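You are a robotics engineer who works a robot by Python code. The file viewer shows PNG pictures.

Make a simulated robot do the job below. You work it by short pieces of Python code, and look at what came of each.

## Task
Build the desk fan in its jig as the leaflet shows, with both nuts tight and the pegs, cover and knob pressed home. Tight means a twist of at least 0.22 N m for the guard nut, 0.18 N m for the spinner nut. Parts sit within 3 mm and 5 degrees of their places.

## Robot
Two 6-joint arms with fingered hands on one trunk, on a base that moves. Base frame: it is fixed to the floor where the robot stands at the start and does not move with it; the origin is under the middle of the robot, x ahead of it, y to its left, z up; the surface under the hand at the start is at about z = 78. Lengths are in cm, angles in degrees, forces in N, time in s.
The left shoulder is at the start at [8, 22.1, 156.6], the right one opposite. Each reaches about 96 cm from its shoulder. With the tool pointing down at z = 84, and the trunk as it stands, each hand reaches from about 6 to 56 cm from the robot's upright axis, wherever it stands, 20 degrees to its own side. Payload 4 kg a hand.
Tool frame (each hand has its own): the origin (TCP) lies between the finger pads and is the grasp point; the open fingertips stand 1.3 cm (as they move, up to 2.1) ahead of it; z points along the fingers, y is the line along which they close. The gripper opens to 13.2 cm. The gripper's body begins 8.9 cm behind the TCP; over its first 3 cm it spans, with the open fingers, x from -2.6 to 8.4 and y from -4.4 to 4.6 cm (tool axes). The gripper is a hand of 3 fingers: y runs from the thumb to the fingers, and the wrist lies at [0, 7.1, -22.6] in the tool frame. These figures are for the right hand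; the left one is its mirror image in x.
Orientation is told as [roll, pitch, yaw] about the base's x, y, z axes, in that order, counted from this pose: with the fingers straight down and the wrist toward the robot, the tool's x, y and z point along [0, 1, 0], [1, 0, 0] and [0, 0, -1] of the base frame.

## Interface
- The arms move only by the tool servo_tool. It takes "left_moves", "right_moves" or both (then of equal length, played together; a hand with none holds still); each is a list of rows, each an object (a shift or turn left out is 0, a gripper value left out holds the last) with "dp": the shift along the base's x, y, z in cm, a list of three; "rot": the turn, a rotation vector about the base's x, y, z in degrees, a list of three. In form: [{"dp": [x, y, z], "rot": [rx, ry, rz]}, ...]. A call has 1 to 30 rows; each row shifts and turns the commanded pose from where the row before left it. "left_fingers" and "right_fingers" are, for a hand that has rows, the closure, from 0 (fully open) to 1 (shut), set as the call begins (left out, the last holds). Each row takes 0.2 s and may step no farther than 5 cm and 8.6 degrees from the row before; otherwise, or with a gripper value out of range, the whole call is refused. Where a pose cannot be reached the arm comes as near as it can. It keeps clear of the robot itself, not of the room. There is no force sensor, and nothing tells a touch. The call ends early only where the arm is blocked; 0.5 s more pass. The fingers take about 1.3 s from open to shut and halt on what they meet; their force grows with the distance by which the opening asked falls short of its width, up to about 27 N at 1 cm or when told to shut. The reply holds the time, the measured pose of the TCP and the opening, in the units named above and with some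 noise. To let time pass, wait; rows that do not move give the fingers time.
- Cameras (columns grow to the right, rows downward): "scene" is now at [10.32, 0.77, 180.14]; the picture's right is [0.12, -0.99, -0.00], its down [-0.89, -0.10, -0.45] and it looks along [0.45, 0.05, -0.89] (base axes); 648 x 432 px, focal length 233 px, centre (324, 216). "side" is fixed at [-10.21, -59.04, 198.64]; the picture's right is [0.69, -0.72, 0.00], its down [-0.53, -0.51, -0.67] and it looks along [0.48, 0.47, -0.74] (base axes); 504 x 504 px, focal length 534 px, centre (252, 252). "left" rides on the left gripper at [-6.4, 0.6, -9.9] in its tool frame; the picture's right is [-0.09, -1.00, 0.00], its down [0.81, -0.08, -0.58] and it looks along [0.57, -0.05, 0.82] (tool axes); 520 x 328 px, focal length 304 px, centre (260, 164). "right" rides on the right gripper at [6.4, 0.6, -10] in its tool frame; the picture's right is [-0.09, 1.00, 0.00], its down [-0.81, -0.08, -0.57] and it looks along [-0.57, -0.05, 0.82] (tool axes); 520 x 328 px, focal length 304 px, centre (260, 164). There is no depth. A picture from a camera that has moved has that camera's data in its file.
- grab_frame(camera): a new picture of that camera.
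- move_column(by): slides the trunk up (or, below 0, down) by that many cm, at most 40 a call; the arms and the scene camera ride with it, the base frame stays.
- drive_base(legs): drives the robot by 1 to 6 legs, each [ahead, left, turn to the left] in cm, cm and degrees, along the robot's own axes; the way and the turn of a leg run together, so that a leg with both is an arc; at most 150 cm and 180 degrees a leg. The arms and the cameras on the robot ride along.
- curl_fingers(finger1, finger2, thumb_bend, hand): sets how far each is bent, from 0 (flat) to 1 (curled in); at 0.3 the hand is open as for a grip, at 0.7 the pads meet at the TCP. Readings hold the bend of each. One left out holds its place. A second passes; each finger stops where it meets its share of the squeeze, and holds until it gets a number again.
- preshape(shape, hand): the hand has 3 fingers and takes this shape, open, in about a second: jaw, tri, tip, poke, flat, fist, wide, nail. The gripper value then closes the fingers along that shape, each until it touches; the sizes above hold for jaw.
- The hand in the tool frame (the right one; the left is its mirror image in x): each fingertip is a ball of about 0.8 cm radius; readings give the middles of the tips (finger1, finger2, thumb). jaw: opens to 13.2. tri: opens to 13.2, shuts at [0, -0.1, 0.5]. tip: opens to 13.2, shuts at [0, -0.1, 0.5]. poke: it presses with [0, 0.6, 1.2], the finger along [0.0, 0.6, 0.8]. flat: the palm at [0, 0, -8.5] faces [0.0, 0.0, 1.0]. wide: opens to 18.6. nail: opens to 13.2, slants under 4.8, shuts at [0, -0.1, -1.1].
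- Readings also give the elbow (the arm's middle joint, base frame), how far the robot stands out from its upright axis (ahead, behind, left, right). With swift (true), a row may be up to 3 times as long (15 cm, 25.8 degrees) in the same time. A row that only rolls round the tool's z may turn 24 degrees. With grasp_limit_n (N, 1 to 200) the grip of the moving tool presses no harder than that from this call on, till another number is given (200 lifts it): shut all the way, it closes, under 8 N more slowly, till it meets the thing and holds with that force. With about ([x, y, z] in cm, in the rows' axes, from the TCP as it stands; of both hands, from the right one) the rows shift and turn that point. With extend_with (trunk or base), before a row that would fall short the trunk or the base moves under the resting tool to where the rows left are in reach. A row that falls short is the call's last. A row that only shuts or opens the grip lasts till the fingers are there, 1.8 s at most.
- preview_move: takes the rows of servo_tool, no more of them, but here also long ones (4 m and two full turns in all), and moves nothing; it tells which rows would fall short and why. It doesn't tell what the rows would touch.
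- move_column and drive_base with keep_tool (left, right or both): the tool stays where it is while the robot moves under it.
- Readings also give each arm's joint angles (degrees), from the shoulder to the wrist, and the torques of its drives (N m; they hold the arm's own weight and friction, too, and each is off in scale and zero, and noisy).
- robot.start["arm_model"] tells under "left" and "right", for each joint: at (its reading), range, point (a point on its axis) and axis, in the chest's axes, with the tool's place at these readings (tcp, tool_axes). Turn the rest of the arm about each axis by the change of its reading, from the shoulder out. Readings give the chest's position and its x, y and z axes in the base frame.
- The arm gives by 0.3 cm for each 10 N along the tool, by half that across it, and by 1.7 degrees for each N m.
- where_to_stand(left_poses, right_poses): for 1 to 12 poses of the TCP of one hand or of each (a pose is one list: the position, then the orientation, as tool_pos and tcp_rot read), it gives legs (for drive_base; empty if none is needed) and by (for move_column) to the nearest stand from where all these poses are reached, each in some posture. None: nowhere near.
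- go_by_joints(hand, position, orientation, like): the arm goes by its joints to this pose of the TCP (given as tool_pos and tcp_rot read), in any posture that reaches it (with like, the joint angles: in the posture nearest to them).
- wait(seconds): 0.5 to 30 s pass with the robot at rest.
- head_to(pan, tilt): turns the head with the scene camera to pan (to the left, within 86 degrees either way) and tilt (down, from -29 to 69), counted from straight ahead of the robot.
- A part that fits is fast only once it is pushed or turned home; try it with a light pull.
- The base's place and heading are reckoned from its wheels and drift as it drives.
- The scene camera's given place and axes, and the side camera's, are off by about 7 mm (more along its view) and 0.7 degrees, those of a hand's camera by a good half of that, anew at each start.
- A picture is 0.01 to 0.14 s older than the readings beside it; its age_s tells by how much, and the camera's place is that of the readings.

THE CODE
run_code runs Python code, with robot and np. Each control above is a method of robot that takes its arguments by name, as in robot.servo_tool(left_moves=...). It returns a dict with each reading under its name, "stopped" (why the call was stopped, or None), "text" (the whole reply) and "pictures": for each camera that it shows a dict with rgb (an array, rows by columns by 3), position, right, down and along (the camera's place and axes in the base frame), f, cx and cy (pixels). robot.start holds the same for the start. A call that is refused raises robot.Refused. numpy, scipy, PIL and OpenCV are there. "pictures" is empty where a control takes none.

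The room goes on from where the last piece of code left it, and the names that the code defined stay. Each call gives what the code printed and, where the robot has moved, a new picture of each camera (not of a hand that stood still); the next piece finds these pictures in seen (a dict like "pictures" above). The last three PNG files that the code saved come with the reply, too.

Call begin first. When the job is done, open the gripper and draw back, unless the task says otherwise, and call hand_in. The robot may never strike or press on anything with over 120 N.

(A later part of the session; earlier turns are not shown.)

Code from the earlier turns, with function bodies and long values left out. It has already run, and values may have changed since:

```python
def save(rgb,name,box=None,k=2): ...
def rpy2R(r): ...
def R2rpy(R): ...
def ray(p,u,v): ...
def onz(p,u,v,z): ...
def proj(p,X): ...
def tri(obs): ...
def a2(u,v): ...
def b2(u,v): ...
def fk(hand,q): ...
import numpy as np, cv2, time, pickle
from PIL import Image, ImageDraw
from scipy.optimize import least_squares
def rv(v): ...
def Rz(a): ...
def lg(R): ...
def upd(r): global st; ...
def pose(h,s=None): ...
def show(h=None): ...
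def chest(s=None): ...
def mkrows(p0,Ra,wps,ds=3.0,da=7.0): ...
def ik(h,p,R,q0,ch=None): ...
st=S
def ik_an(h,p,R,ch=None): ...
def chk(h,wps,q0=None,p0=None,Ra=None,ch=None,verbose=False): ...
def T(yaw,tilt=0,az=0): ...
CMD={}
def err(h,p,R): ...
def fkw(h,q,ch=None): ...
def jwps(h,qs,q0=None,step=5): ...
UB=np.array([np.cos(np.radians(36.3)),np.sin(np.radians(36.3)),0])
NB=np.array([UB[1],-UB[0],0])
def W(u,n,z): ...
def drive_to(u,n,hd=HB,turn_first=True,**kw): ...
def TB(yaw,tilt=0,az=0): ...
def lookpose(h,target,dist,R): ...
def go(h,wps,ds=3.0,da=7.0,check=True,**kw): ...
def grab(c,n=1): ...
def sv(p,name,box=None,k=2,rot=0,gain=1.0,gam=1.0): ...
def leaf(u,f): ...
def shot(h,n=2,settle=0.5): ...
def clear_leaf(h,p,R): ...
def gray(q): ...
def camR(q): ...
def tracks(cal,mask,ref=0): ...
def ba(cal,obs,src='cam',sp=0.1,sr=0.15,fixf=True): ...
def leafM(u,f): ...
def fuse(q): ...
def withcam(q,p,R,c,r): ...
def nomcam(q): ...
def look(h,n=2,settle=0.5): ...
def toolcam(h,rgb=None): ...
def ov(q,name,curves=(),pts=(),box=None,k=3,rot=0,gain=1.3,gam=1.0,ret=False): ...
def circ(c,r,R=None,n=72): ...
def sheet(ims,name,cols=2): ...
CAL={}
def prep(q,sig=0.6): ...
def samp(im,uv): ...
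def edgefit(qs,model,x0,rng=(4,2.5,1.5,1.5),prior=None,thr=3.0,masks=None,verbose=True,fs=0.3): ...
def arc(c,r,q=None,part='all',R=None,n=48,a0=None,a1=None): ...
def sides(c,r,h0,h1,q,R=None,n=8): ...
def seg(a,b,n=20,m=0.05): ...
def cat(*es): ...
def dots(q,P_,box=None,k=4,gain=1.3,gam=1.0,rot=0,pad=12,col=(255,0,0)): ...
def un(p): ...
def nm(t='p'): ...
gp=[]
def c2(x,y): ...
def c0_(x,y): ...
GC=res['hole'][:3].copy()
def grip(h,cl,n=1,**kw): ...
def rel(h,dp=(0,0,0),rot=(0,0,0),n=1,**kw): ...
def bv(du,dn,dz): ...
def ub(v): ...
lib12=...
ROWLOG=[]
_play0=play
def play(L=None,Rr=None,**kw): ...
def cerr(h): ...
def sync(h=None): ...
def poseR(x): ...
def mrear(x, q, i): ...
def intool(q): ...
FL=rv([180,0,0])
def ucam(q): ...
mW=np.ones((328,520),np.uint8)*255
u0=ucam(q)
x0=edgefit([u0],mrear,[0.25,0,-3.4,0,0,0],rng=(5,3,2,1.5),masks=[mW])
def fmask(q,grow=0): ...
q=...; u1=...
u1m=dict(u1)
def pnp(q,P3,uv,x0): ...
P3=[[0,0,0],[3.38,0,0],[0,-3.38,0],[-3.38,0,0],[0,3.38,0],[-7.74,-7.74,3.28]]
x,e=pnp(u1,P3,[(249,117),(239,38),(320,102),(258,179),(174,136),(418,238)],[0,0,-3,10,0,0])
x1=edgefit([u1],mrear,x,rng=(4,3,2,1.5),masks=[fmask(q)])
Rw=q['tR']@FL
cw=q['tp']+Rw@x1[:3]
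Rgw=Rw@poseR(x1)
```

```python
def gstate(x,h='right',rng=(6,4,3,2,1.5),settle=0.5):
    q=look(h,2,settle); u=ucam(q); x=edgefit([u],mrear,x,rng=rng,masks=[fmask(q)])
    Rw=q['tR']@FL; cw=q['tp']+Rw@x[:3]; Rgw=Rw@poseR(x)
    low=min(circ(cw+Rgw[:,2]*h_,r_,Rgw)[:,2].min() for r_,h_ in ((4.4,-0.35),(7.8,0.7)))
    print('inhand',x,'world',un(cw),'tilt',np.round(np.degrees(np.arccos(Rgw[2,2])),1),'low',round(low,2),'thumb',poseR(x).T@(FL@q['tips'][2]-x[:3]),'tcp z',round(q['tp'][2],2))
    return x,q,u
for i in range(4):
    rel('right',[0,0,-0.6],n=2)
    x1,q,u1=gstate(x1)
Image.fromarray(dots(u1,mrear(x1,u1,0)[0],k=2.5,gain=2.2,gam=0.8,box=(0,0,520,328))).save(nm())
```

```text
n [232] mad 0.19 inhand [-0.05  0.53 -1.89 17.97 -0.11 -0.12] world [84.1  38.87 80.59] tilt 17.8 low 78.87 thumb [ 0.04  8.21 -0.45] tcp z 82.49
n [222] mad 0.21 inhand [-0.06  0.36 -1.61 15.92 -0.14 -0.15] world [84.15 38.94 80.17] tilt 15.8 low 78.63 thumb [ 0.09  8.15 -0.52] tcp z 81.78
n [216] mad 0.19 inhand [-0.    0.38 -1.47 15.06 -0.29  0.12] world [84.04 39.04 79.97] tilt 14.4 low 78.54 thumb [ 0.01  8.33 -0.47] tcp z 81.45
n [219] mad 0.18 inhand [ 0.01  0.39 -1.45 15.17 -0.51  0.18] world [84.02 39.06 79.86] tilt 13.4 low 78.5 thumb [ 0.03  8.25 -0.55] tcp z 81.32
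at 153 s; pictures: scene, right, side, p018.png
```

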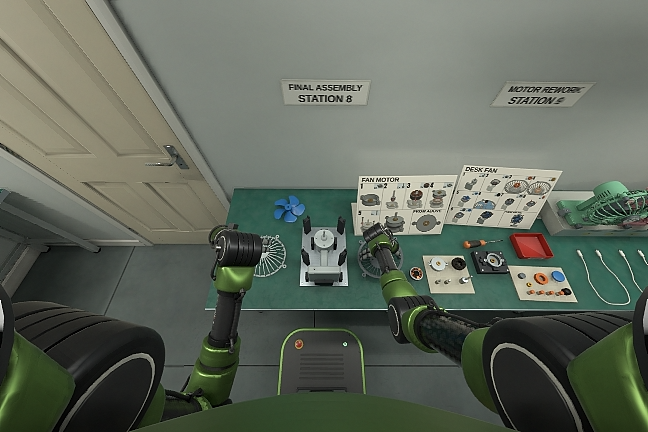

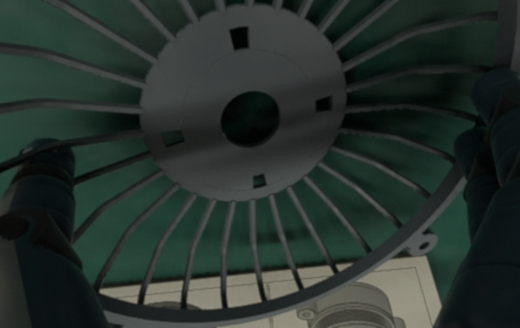

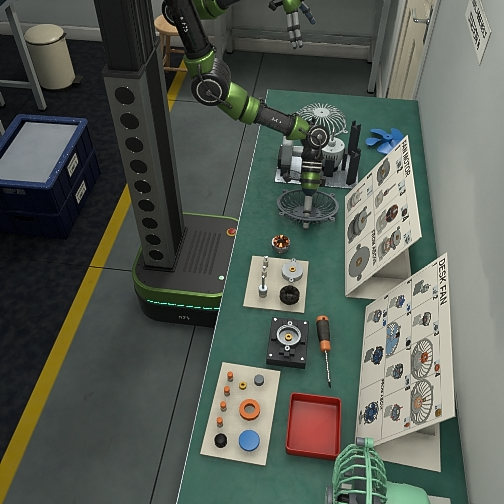

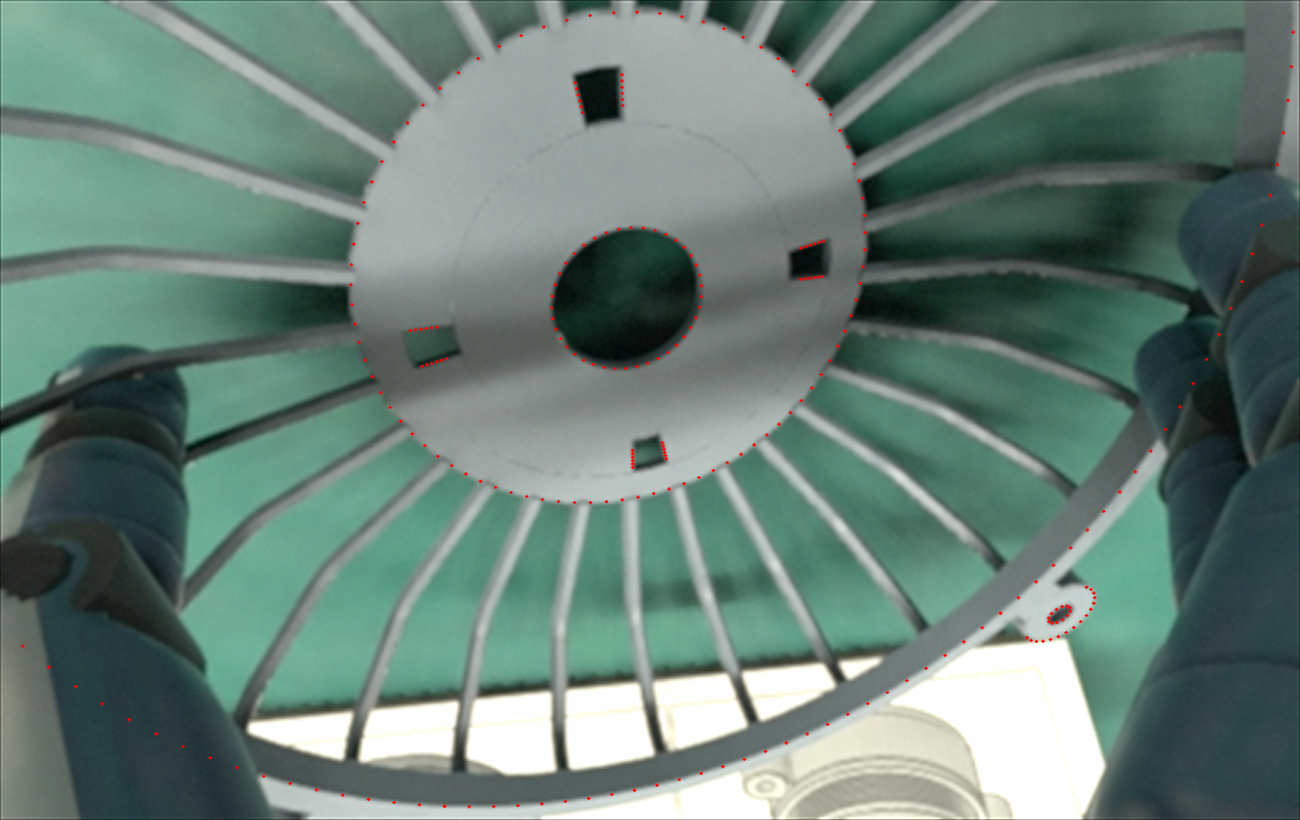

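```python
rel('right',[0,0,1.0],n=2)
x1,q,u1=gstate(x1); print(st['right_bend'],st['right_fingertips'])
r=upd(robot.curl_fingers(finger1=0.36,finger2=0.36,hand='right')); print(st['right_bend'],st['right_fingertips'])
x1,q,u1=gstate(x1)
Image.fromarray(dots(u1,mrear(x1,u1,0)[0],k=2.5,gain=2.2,gam=0.8,box=(0,0,520,328))).save(nm())
```

```text
n [217] mad 0.22 inhand [-0.04  0.27 -1.58 15.42 -0.14 -0.01] world [84.29 38.98 80.15] tilt 15.3 low 78.65 thumb [ 0.02  8.29 -0.54] tcp z 81.72
[0.22, 0.22, 0.31] [[1.17, 8.31, -0.01], [-1.21, 8.35, 0.04], [-0.02, -8.4, -0.11]]
[0.36, 0.36, 0.28] [[1.22, 6.41, 0.49], [-1.19, 6.35, 0.52], [-0.02, -8.4, -0.11]]
n [204] mad 0.19 inhand [-0.04  0.29 -1.61 15.4  -0.11 -0.05] world [84.27 38.96 80.12] tilt 15.3 low 78.62 thumb [ 0.01  8.28 -0.5 ] tcp z 81.72
at 156 s; pictures: scene, right, side, p019.png
```

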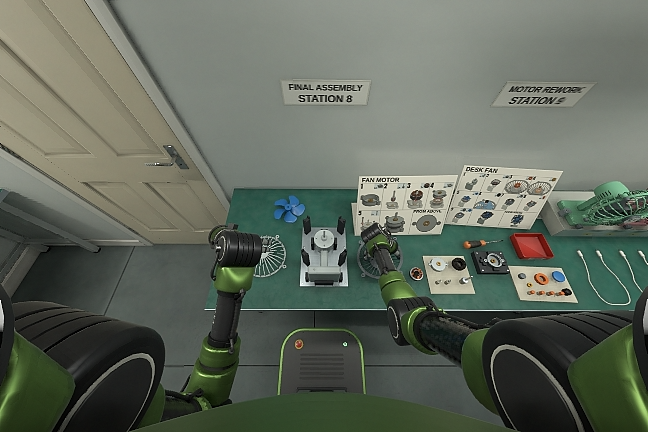

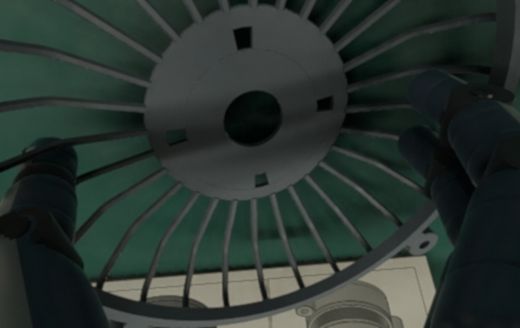

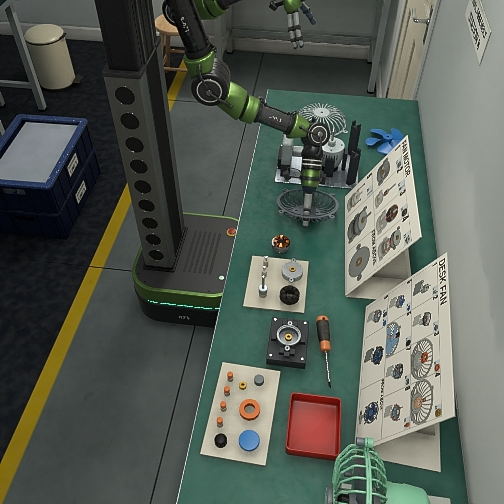

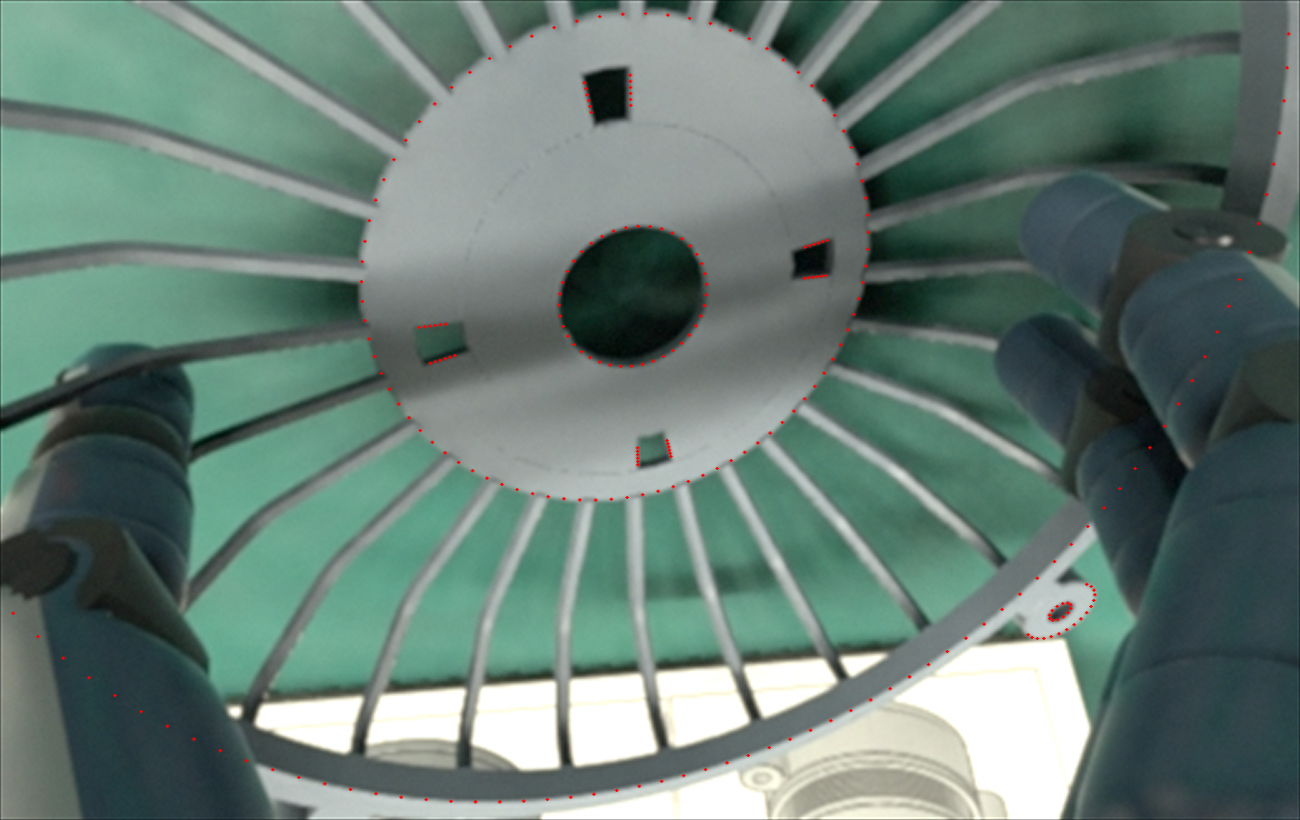

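```python
def onplane(q,u,v,p0,nrm):
    o,d=ray(q,u,v); return o+d*((p0-o)@nrm)/(d@nrm)
def bdir(a): return UB*np.sin(np.radians(a))+NB*np.cos(np.radians(a))   # a from n toward u
for q_,a,pts in [(gp[0],91.3+6.43,[(942,432),(1035,424),(1060,426),(1112,441)]),(gp[0],91.3-6.43,[(940,461),(1035,465),(1103,497)]),(gp[0],-88.7-6.43,[(658,440),(560,442),(490,463)])]:
    d=bdir(a); nr=np.cross(d,[0,0,1])
    print([np.round([(X-GC)@d,X[2]-GC[2]],2).tolist() for X in [onplane(q_,u/3,v/3,GC,nr) for u,v in pts]])
a=ov(q,'',box=(0,100,170,328),k=6,gain=3.5,gam=0.7,ret=True)
sdp=grab('side',6); b=ov(sdp,'',box=(285,165,335,235),k=18,gain=1.4,gam=0.8,ret=True)
sheet([a,b],nm(),2)
```

```text
[[4.5, -0.05], [7.32, 0.16], [8.01, 0.44], [9.23, 1.59]]
[[4.48, 0.07], [7.58, -0.06], [9.34, 1.52]]
[[4.47, -0.1], [7.44, 0.38], [9.23, 1.76]]
at 156 s; pictures: none, as the robot has not moved
```

```python
_sheet0=sheet
def sheet(ims,name,cols=2):
    _sheet0(ims,name,cols); im=Image.open(name)
    if max(im.size)>1600: s=1600/max(im.size); im.resize((int(im.width*s),int(im.height*s)),Image.LANCZOS).save(name)
sheet([a,b],nm(),2)
```

```text
at 156 s; pictures: p021.png
```

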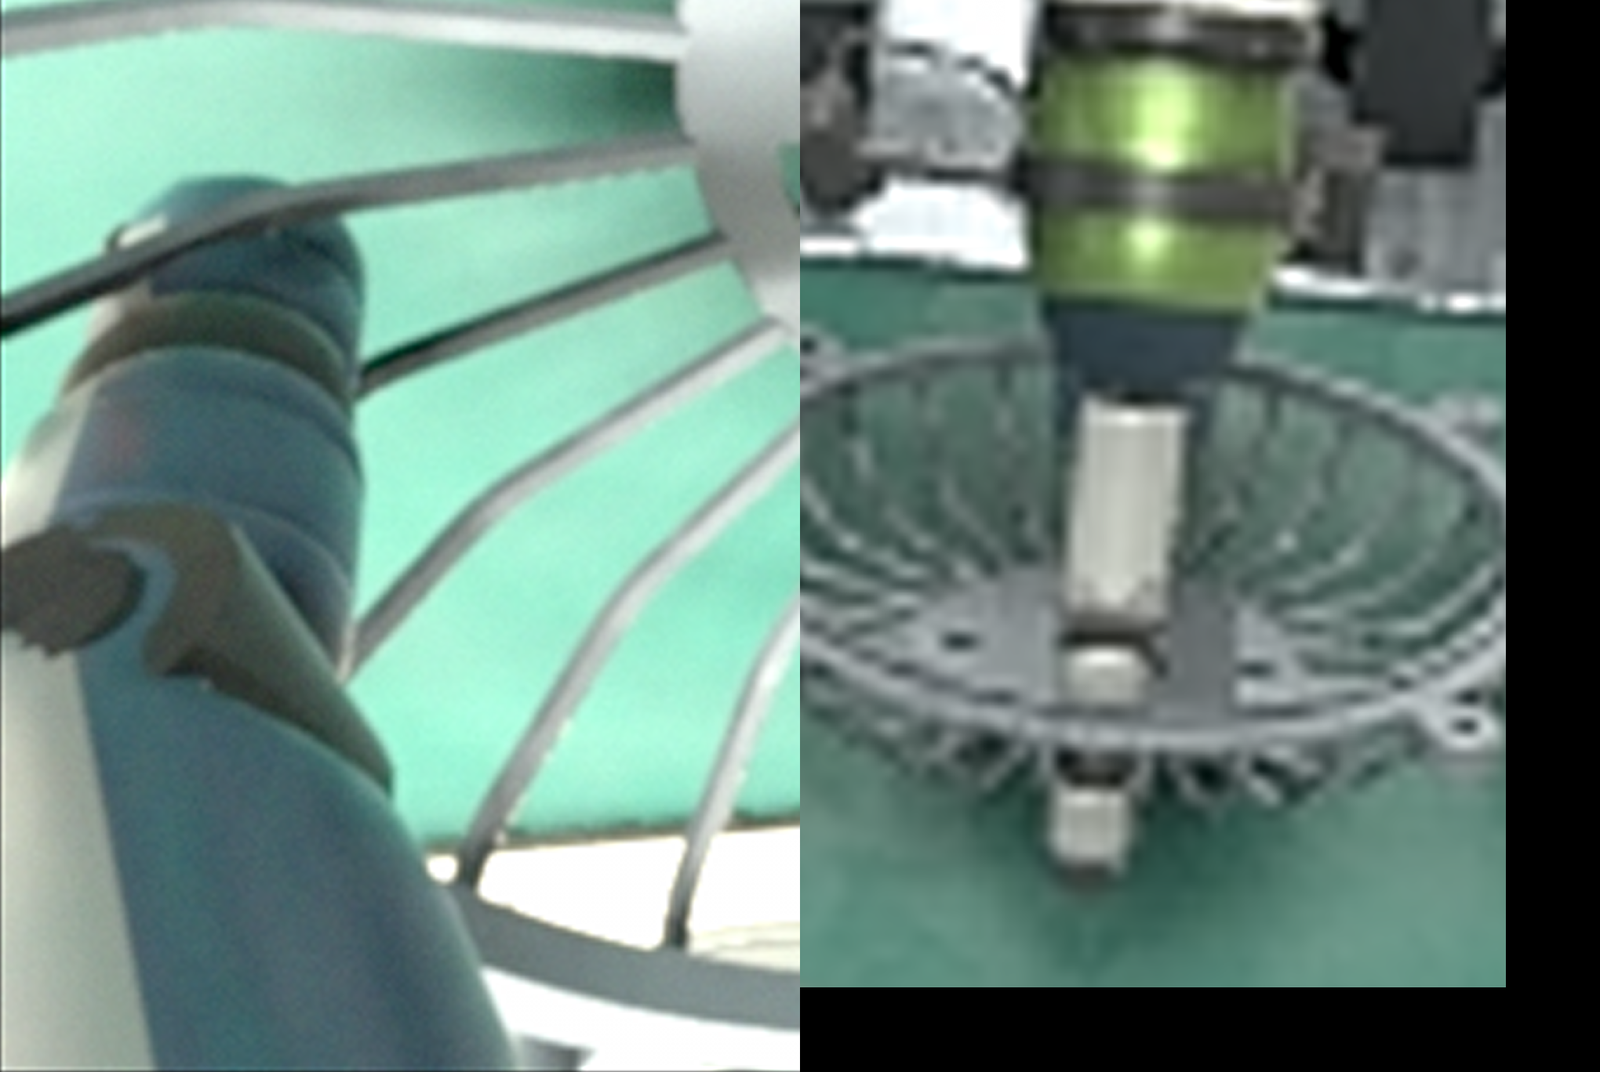

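```python
rel('right',[0,0,0.2])
for cl in (0.17,0.12,0.07):
    grip('right',cl,n=5)
    x1,q,u1=gstate(x1,rng=(10,7,4,3,2,1.5)); print(cerr('right'))
Image.fromarray(dots(u1,mrear(x1,u1,0)[0],k=2.5,gain=2.2,gam=0.8,box=(0,0,520,328))).save(nm())
```

```text
grip 0.17 open 15.49 [[1.21, 8.5, -0.17], [-1.21, 8.57, -0.22], [0.05, -8.69, -0.12]] [0.2, 0.2, 0.31]
n [229] mad 0.19 inhand [-0.03  0.52 -1.59 16.53 -0.09  0.02] world [83.92 38.99 80.3 ] tilt 16.5 low 78.71 thumb [ 0.08  8.33 -0.51] tcp z 81.89
[-0.1   0.11  0.07  0.1  -0.    0.  ]
grip 0.12 open 16.55 [[1.19, 9.03, -0.49], [-1.22, 8.99, -0.58], [0.01, -9.12, -0.57]] [0.15, 0.15, 0.32]
n [240] mad 0.18 inhand [-0.03  1.   -1.47 17.54 -0.12  0.01] world [83.44 39.   80.43] tilt 17.5 low 78.75 thumb [ 0.04  8.29 -0.53] tcp z 81.9
[-0.1   0.12  0.08  0.1  -0.    0.  ]
grip 0.07 open 17.27 [[1.32, 9.45, -0.86], [-1.19, 9.41, -0.8], [0.0, -9.62, -1.05]] [0.11, 0.11, 0.31]
n [234] mad 0.17 inhand [-0.03  1.53 -1.27 19.08 -0.1   0.09] world [82.92 39.02 80.62] tilt 19.0 low 78.74 thumb [ 0.05  8.41 -0.46] tcp z 81.89
[-0.09  0.12  0.07  0.1  -0.    0.  ]
at 163 s; pictures: scene, right, side, p022.png
```

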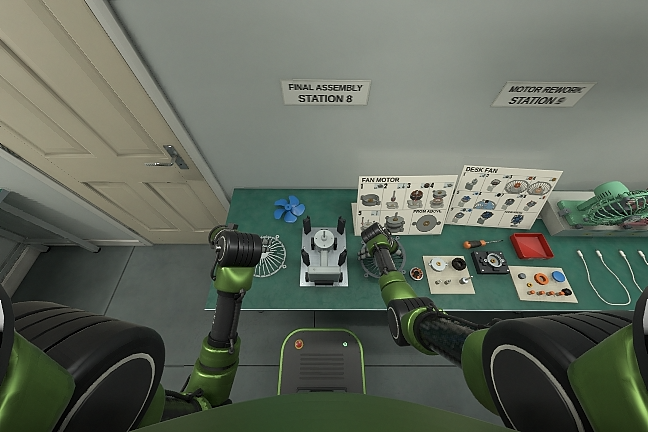

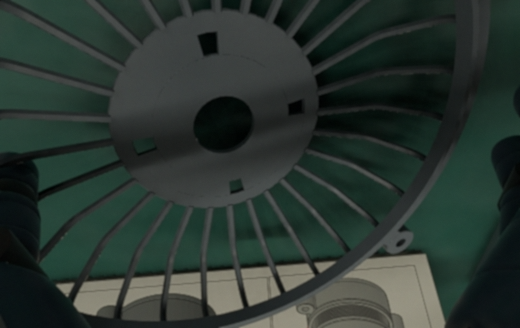

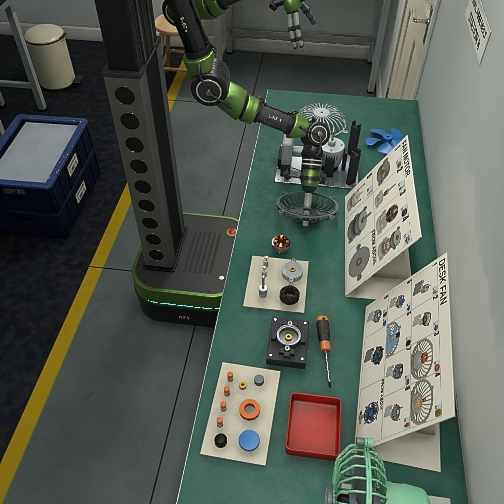

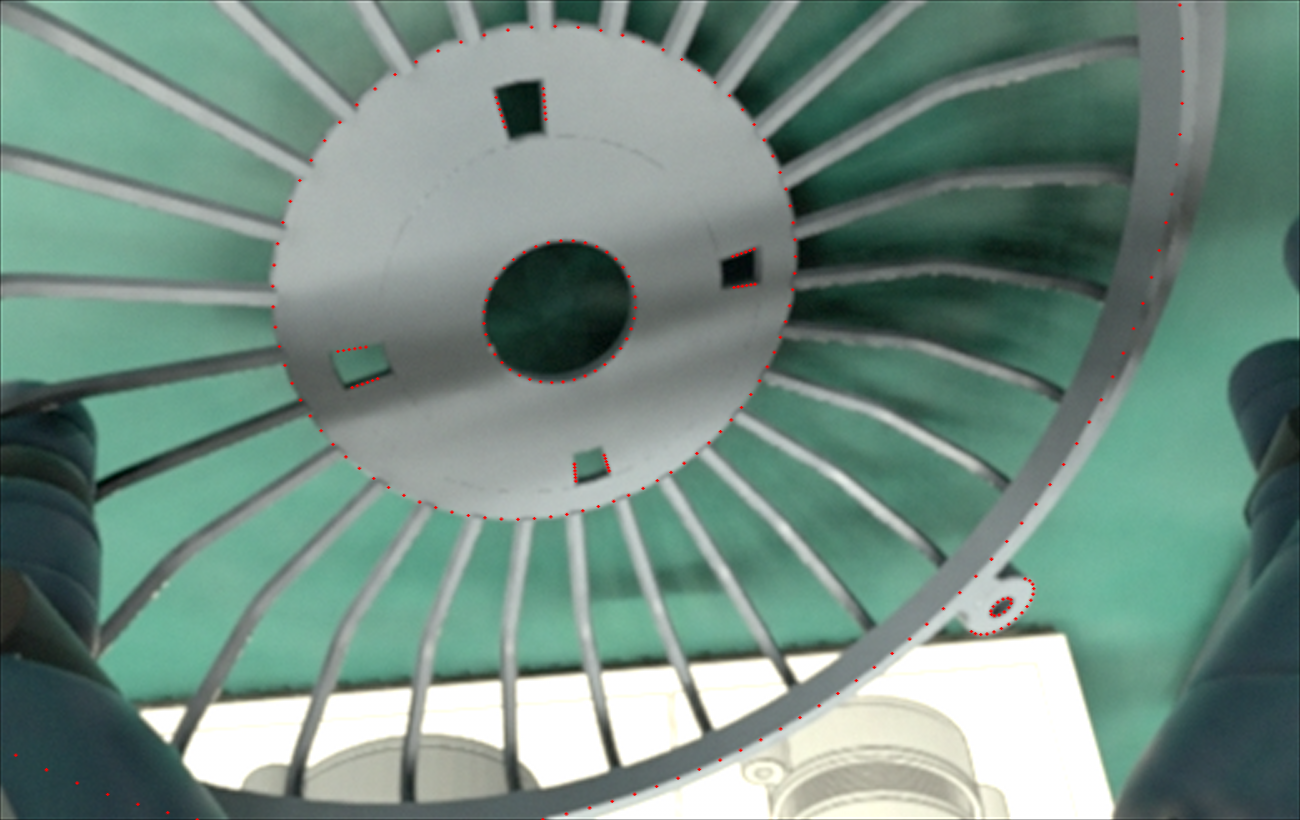

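```python
upd(robot.curl_fingers(finger1=0.38,finger2=0.38,hand='right')); print(st['right_bend'],st['right_fingertips'])
rel('right',[0,0,-0.45])
def fl(q,x): print('   fingers local',[np.round([np.hypot(*l[:2]),l[2]],2).tolist() for l in [poseR(x).T@(FL@t-x[:3]) for t in q['tips']]],q['tips'].tolist())
x1,q,u1=gstate(x1,rng=(10,7,4,3,2,1.5)); fl(q,x1)
for b in (0.33,0.30):
    upd(robot.curl_fingers(finger1=b,finger2=b,hand='right'))
    x1,q,u1=gstate(x1,rng=(10,7,4,3,2,1.5)); fl(q,x1)
Image.fromarray(dots(u1,mrear(x1,u1,0)[0],k=2.5,gain=2.2,gam=0.8,box=(0,0,520,328))).save(nm())
```

```text
[0.39, 0.4, 0.31] [[1.22, 5.89, 0.64], [-1.23, 5.81, 0.58], [0.0, -9.62, -1.05]]
n [200] mad 0.21 inhand [ 0.    1.44 -1.1  17.67  0.01  0.29] world [83.07 39.03 80.4 ] tilt 17.5 low 78.71 thumb [ 0.04  8.45 -0.43] tcp z 81.51
   fingers local [[7.13, 2.87], [6.9, 2.8], [8.45, -0.43]] [[1.18, 6.13, 0.5], [-1.19, 5.89, 0.5], [0.0, -9.62, -1.05]]
n [211] mad 0.2 inhand [ 0.    1.44 -1.11 17.58  0.06  0.41] world [83.06 39.03 80.39] tilt 17.4 low 78.72 thumb [ 0.06  8.45 -0.41] tcp z 81.51
   fingers local [[7.83, 3.01], [7.93, 3.07], [8.45, -0.41]] [[1.16, 6.85, 0.58], [-1.26, 6.95, 0.55], [0.0, -9.62, -1.05]]
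n [81] mad 0.26 inhand [-0.43  1.59 -1.82 13.06 -0.48  0.71] world [82.93 39.47 79.68] tilt 13.0 low 78.35 thumb [0.59 8.08 0.77] tcp z 81.5
   fingers local [[8.79, 3.52], [8.61, 3.47], [8.11, 0.77]] [[1.25, 7.6, 0.32], [-1.18, 7.55, 0.38], [0.05, -9.3, -0.77]]
at 169 s; pictures: scene, right, side, p023.png
```

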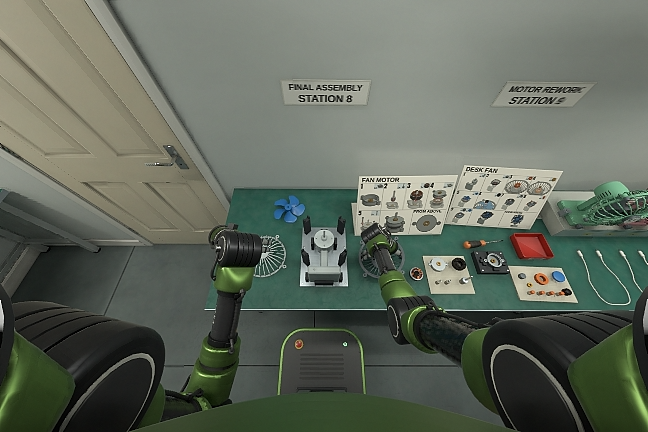

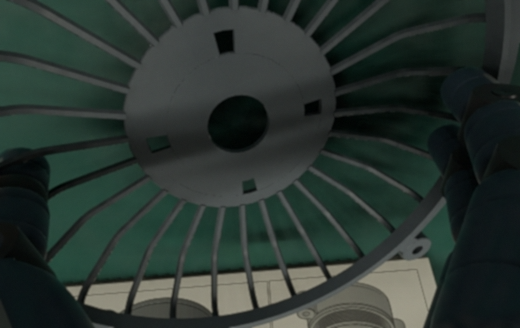

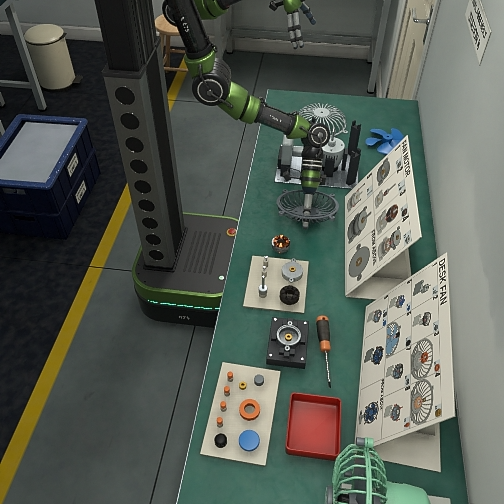

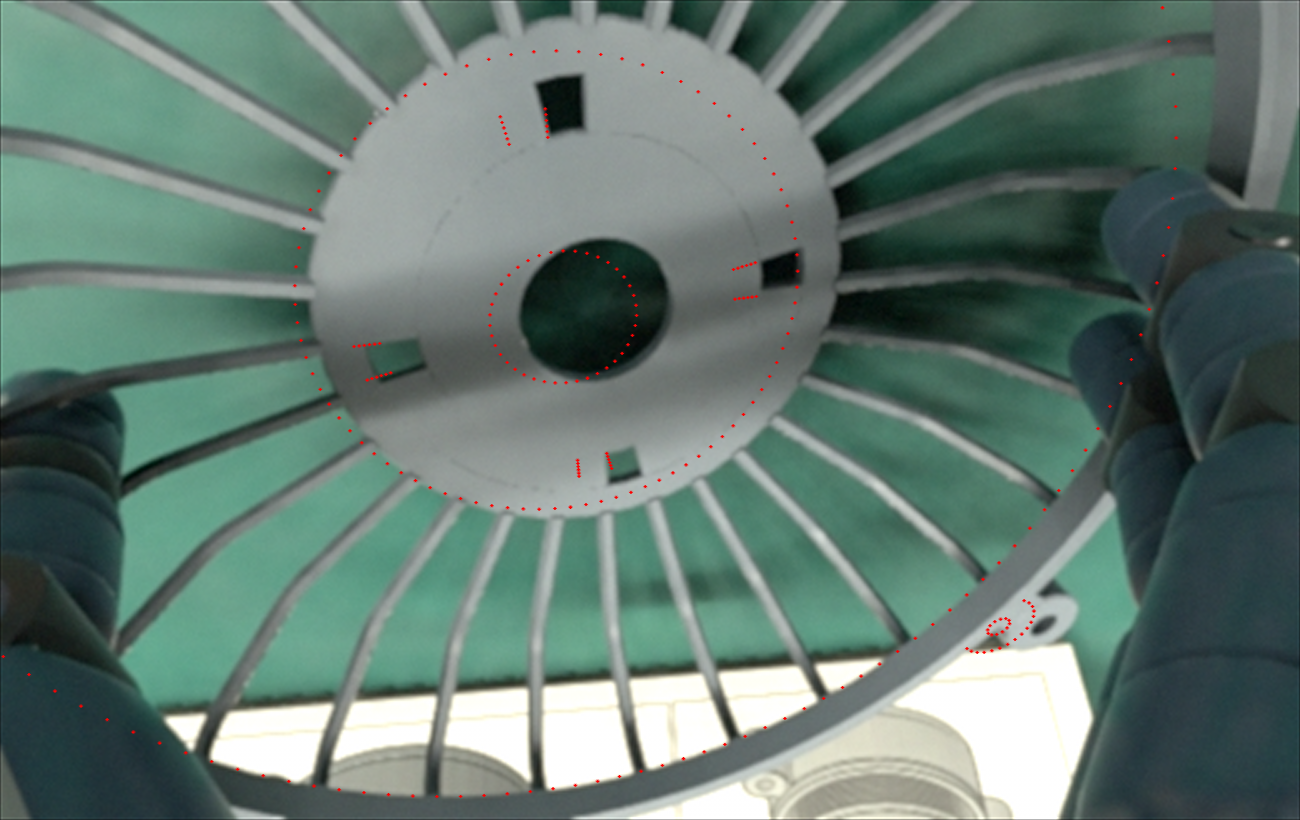

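```python
lib13=r'''
def escore(q,P_,Tn,mask=None):
    uv=proj(q,P_); t=proj(q,P_+Tn*0.01)-uv; t/=np.linalg.norm(t,axis=1,keepdims=True)+1e-12; nr=np.stack([-t[:,1],t[:,0]],1)
    ok=(uv[:,0]>2)&(uv[:,0]<517)&(uv[:,1]>2)&(uv[:,1]<325)
    if mask is not None: ok&=mask[np.clip(uv[:,1],0,327).astype(int),np.clip(uv[:,0],0,519).astype(int)]>0
    im=prep(q); g=np.linalg.norm(samp(im,uv+nr*1.2)-samp(im,uv-nr*1.2),axis=1)
    return np.minimum(g,25)[ok].sum()
def search(qs,model,x0,spans,masks=None,n=400,top=3,**kw):
    r=np.random.default_rng(0); x0=np.array(x0,float)
    sc=lambda x:sum(escore(q,*model(x,q,i),None if masks is None else masks[i]) for i,q in enumerate(qs))
    C=[x0]+[x0+r.uniform(-1,1,len(x0))*spans for _ in range(n)]
    C.sort(key=sc,reverse=True); kw.setdefault('rng',(6,4,2.5,1.5))
    out=[edgefit(qs,model,c,masks=masks,verbose=False,**kw) for c in C[:top]+[x0]]
    b=max(out,key=sc); kw['rng']=(1.5,)
    return edgefit(qs,model,b,masks=masks,**kw)
'''
exec(lib13)
def gstate(x,h='right',settle=0.5,spans=(.2,.9,.3,3,1,1)):
    q=look(h,2,settle); u=ucam(q); x=search([u],mrear,x,np.array(spans),masks=[fmask(q)])
    Rw=q['tR']@FL; cw=q['tp']+Rw@x[:3]; Rgw=Rw@poseR(x)
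    low=min(circ(cw+Rgw[:,2]*h_,r_,Rgw)[:,2].min() for r_,h_ in ((4.4,-0.35),(7.5,0.0)))
    print('inhand',x,'world',un(cw),'tilt',np.round(np.degrees(np.arccos(Rgw[2,2])),1),'low',round(low,2),'tcp z',round(q['tp'][2],2)); fl(q,x)
    return x,q,u
x1,q,u1=gstate([0,0.9,-1.2,17,0,0.4])
```

```text
n [203] mad 0.19 inhand [ 0.01  0.89 -1.13 15.91 -0.09  0.35] world [83.62 39.01 80.36] tilt 15.8 low 78.32 tcp z 81.5
   fingers local [[8.04, 3.11], [8.0, 3.04], [8.61, -0.48]] [[1.25, 7.6, 0.32], [-1.18, 7.55, 0.38], [0.05, -9.3, -0.77]]
at 169 s; pictures: scene, side
```

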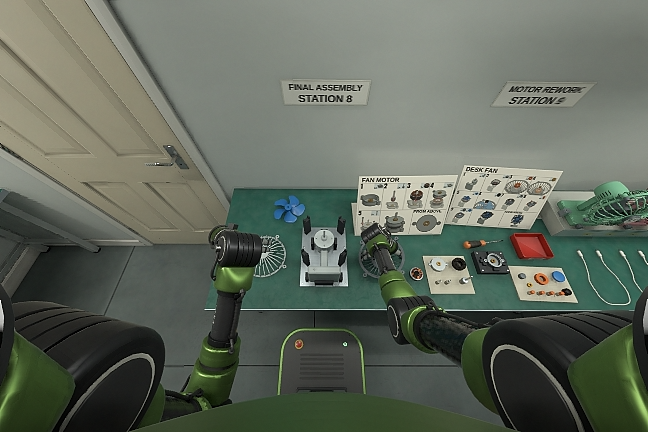

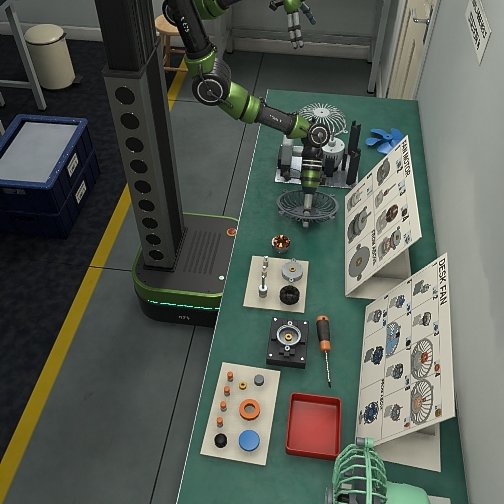

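```python
upd(robot.curl_fingers(finger1=0.39,finger2=0.39,hand='right'))
x1,q,u1=gstate(x1,settle=1.5)
Image.fromarray(dots(u1,mrear(x1,u1,0)[0],k=2,gain=2.2,gam=0.8,box=(0,0,520,328))).save(nm())
```

```text
n [210] mad 0.24 inhand [ 0.01  1.25 -1.14 17.29  0.01  0.37] world [83.27 39.02 80.35] tilt 17.2 low 78.14 tcp z 81.5
   fingers local [[7.69, 2.98], [7.66, 3.03], [8.53, -0.45]] [[1.23, 6.89, 0.55], [-1.12, 6.89, 0.5], [0.04, -9.53, -0.96]]
at 172 s; pictures: scene, right, side, p024.png
```

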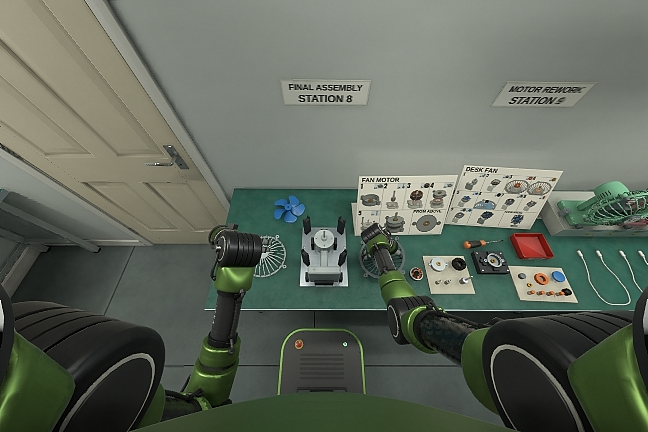

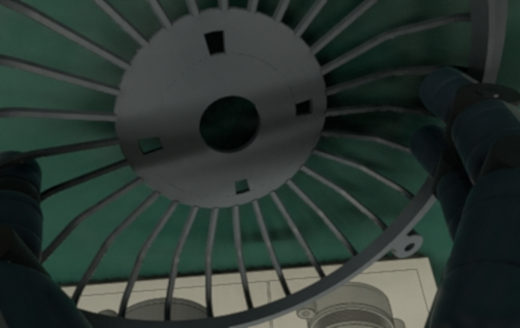

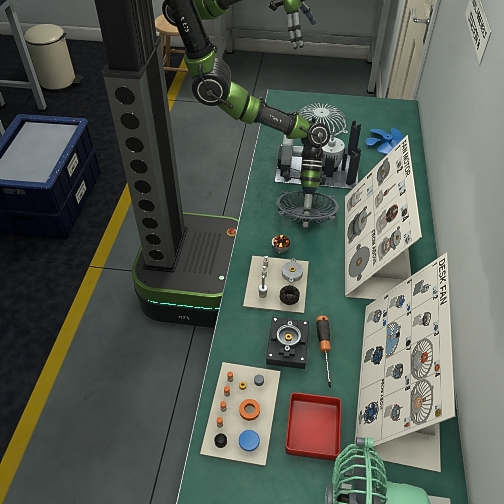

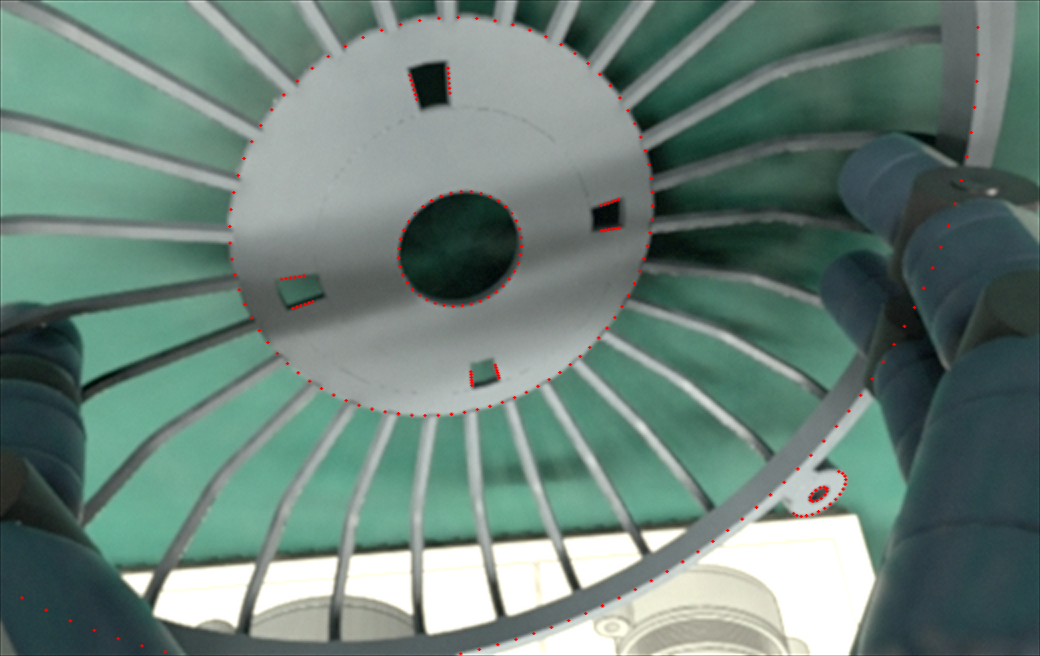

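```python
for b in (0.6,0.7,0.8,0.9,1.0):
    upd(robot.curl_fingers(finger1=b,finger2=b,hand='left')); upd(robot.wait(seconds=0.5)); print(b,st['left_bend'],st['left_fingertips'])
for b in (0.15,0.0):
    upd(robot.curl_fingers(thumb_bend=b,hand='left')); upd(robot.wait(seconds=0.5)); print(b,st['left_bend'],st['left_fingertips'])
print(st['right_fingertips'],st['right_bend'])
```

```text
0.6 [0.6, 0.6, 0.3] [[-1.11, 2.46, 0.6], [1.17, 2.49, 0.44], [0.04, -7.5, 0.35]]
0.7 [0.7, 0.7, 0.3] [[-1.19, 0.82, 0.53], [1.12, 0.78, 0.43], [0.04, -7.5, 0.35]]
0.8 [0.8, 0.8, 0.3] [[-1.22, -0.78, -0.8], [1.17, -0.84, -0.77], [0.04, -7.5, 0.35]]
0.9 [0.9, 0.9, 0.3] [[-1.24, -1.82, -2.54], [1.25, -1.91, -2.58], [0.04, -7.5, 0.35]]
1.0 [1.0, 1.0, 0.3] [[-1.22, -2.21, -4.42], [1.21, -2.27, -4.39], [0.04, -7.5, 0.35]]
0.15 [1.0, 1.0, 0.15] [[-1.22, -2.21, -4.42], [1.21, -2.27, -4.39], [-0.02, -9.02, -0.43]]
0.0 [1.0, 1.0, 0.03] [[-1.22, -2.21, -4.42], [1.21, -2.27, -4.39], [0.04, -10.41, -1.51]]
[[1.23, 6.89, 0.55], [-1.12, 6.89, 0.5], [0.04, -9.53, -0.96]] [0.33, 0.33, 0.31]
at 182 s; pictures: scene, left, side
```

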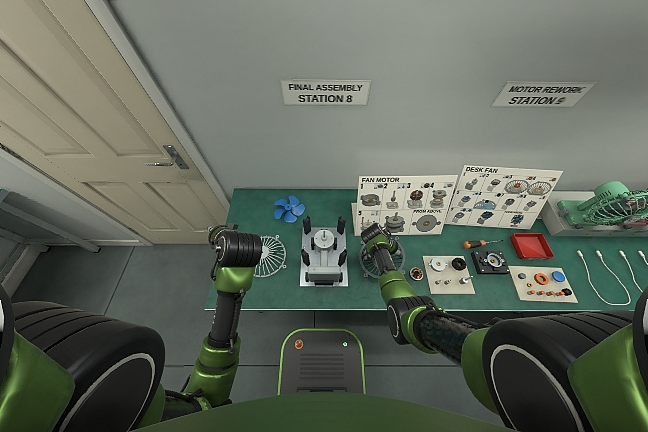

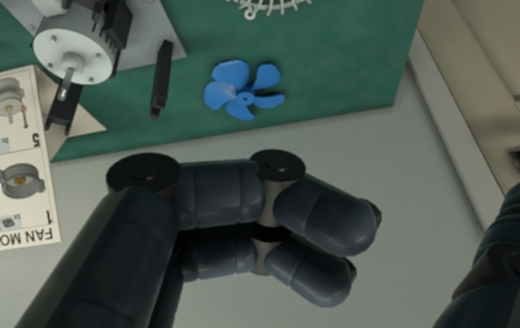

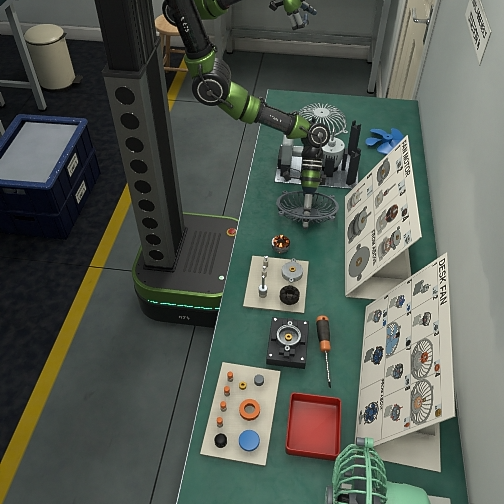

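```python
upd(robot.preshape(shape='jaw',hand='left'))
def rotabout(h,c,w,n=2,dp=(0,0,0),**kw):
    p,R=CMD[h]; rows=[]; 
    for i in range(n):
        c=np.asarray(c,float); p2=c+rv(np.asarray(w)/n)@(p-c)+np.asarray(dp)/n; c=c+np.asarray(dp)/n
        rows.append({'dp':(p2-p).tolist(),'rot':(np.asarray(w,float)/n).tolist()}); p=p2
    r=play(L=rows,**kw) if h=='left' else play(Rr=rows,**kw)
    for l in r['text'].split('\n'):
        if 'reach' in l or 'block' in l: print(l)
    return r
for i in range(3):
    upd(robot.curl_fingers(finger1=0.68,finger2=0.68,hand='right')); print(st['right_bend'],st['right_fingertips'])
    if st['right_bend'][0]>0.65: break
x1,q,u1=gstate(x1)
```

```text
[0.67, 0.67, 0.31] [[1.23, 1.21, 0.62], [-1.26, 1.16, 0.58], [0.04, -9.53, -0.96]]
n [160] mad 0.21 inhand [ 0.02  1.25 -1.13 17.5  -0.07  0.3 ] world [83.26 39.01 80.36] tilt 17.4 low 78.13 tcp z 81.5
   fingers local [[2.51, 1.37], [2.48, 1.25], [8.53, -0.5]] [[1.23, 1.26, 0.48], [-1.26, 1.16, 0.58], [0.04, -9.53, -0.96]]
at 185 s; pictures: scene, right, left, side
```

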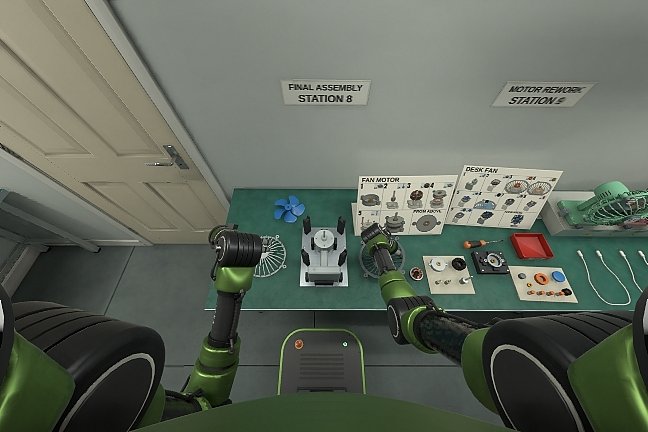

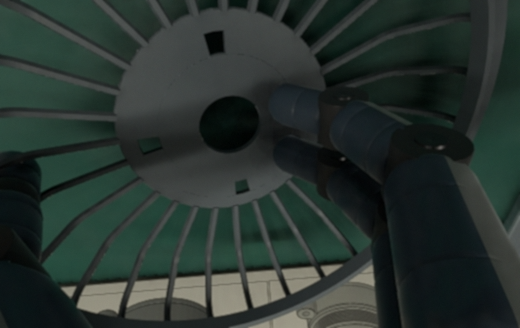

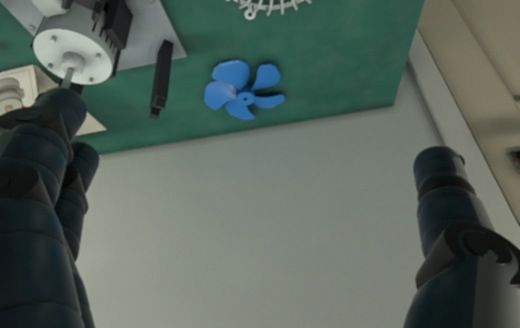

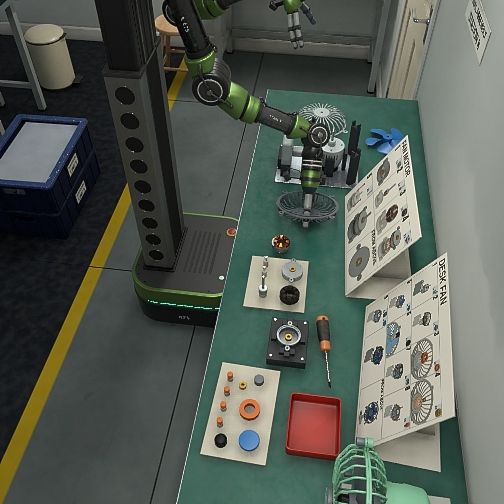

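```python
rel('right',[0,0,-0.6],n=2); print(cerr('right'))
x1,q,u1=gstate(x1,spans=(.2,.5,.3,3,1,1))
for i in range(3):
    rel('right',[0,0,-0.3]); 
    x1,q,u1=gstate(x1,spans=(.2,.6,.6,4,1,1)); print(cerr('right'),st['right_joint torques'])
    if cerr('right')[2]>0.7: break
Image.fromarray(dots(u1,mrear(x1,u1,0)[0],k=2,gain=2.2,gam=0.8,box=(0,0,520,328))).save(nm())
```

```text
[-0.05  0.07 -0.01  0.1  -0.    0.  ]
n [161] mad 0.17 inhand [-0.    1.17 -0.8  14.99 -0.07  0.24] world [83.36 38.99 80.07] tilt 14.9 low 78.15 tcp z 80.88
   fingers local [[2.57, 0.94], [2.52, 0.82], [8.58, -0.48]] [[1.23, 1.26, 0.48], [-1.26, 1.16, 0.58], [0.01, -9.58, -0.95]]
n [160] mad 0.17 inhand [ 0.03  1.21 -0.74 14.26  0.08  0.47] world [83.32 39.01 79.96] tilt 13.9 low 78.15 tcp z 80.7
   fingers local [[2.51, 0.8], [2.48, 0.78], [8.53, -0.35]] [[1.23, 1.12, 0.51], [-1.15, 1.1, 0.52], [0.03, -9.56, -1.02]]
[-0.07  0.12  0.24  0.1   0.2   0.1 ] [-0.2, 10.62, -0.17, 6.14, -0.49, -0.35, 0.22]
n [161] mad 0.14 inhand [ 0.03  1.24 -0.77 12.55 -0.28  0.4 ] world [83.31 38.98 79.69] tilt 11.9 low 78.14 tcp z 80.48
   fingers local [[2.56, 0.83], [2.52, 0.76], [8.49, -0.11]] [[1.16, 1.18, 0.46], [-1.15, 1.1, 0.52], [-0.03, -9.55, -0.96]]
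[ 0.02  0.13  0.27 -0.09  0.5  -0.  ] [-0.33, 8.82, -0.16, 5.28, 0.06, -0.17, 0.11]
n [161] mad 0.16 inhand [ 0.03  1.32 -0.82 10.97 -0.05  0.5 ] world [83.25 39.15 79.4 ] tilt 10.3 low 78.06 tcp z 80.24
   fingers local [[2.66, 0.76], [2.6, 0.76], [8.44, 0.18]] [[1.21, 1.17, 0.53], [-1.15, 1.1, 0.52], [-0.02, -9.57, -0.96]]
[-0.01  0.29  0.38  0.01  0.6   0.2 ] [-0.63, 9.6, -0.05, 5.21, -0.31, -0.18, 0.2]
at 190 s; pictures: scene, right, side, p025.png
```

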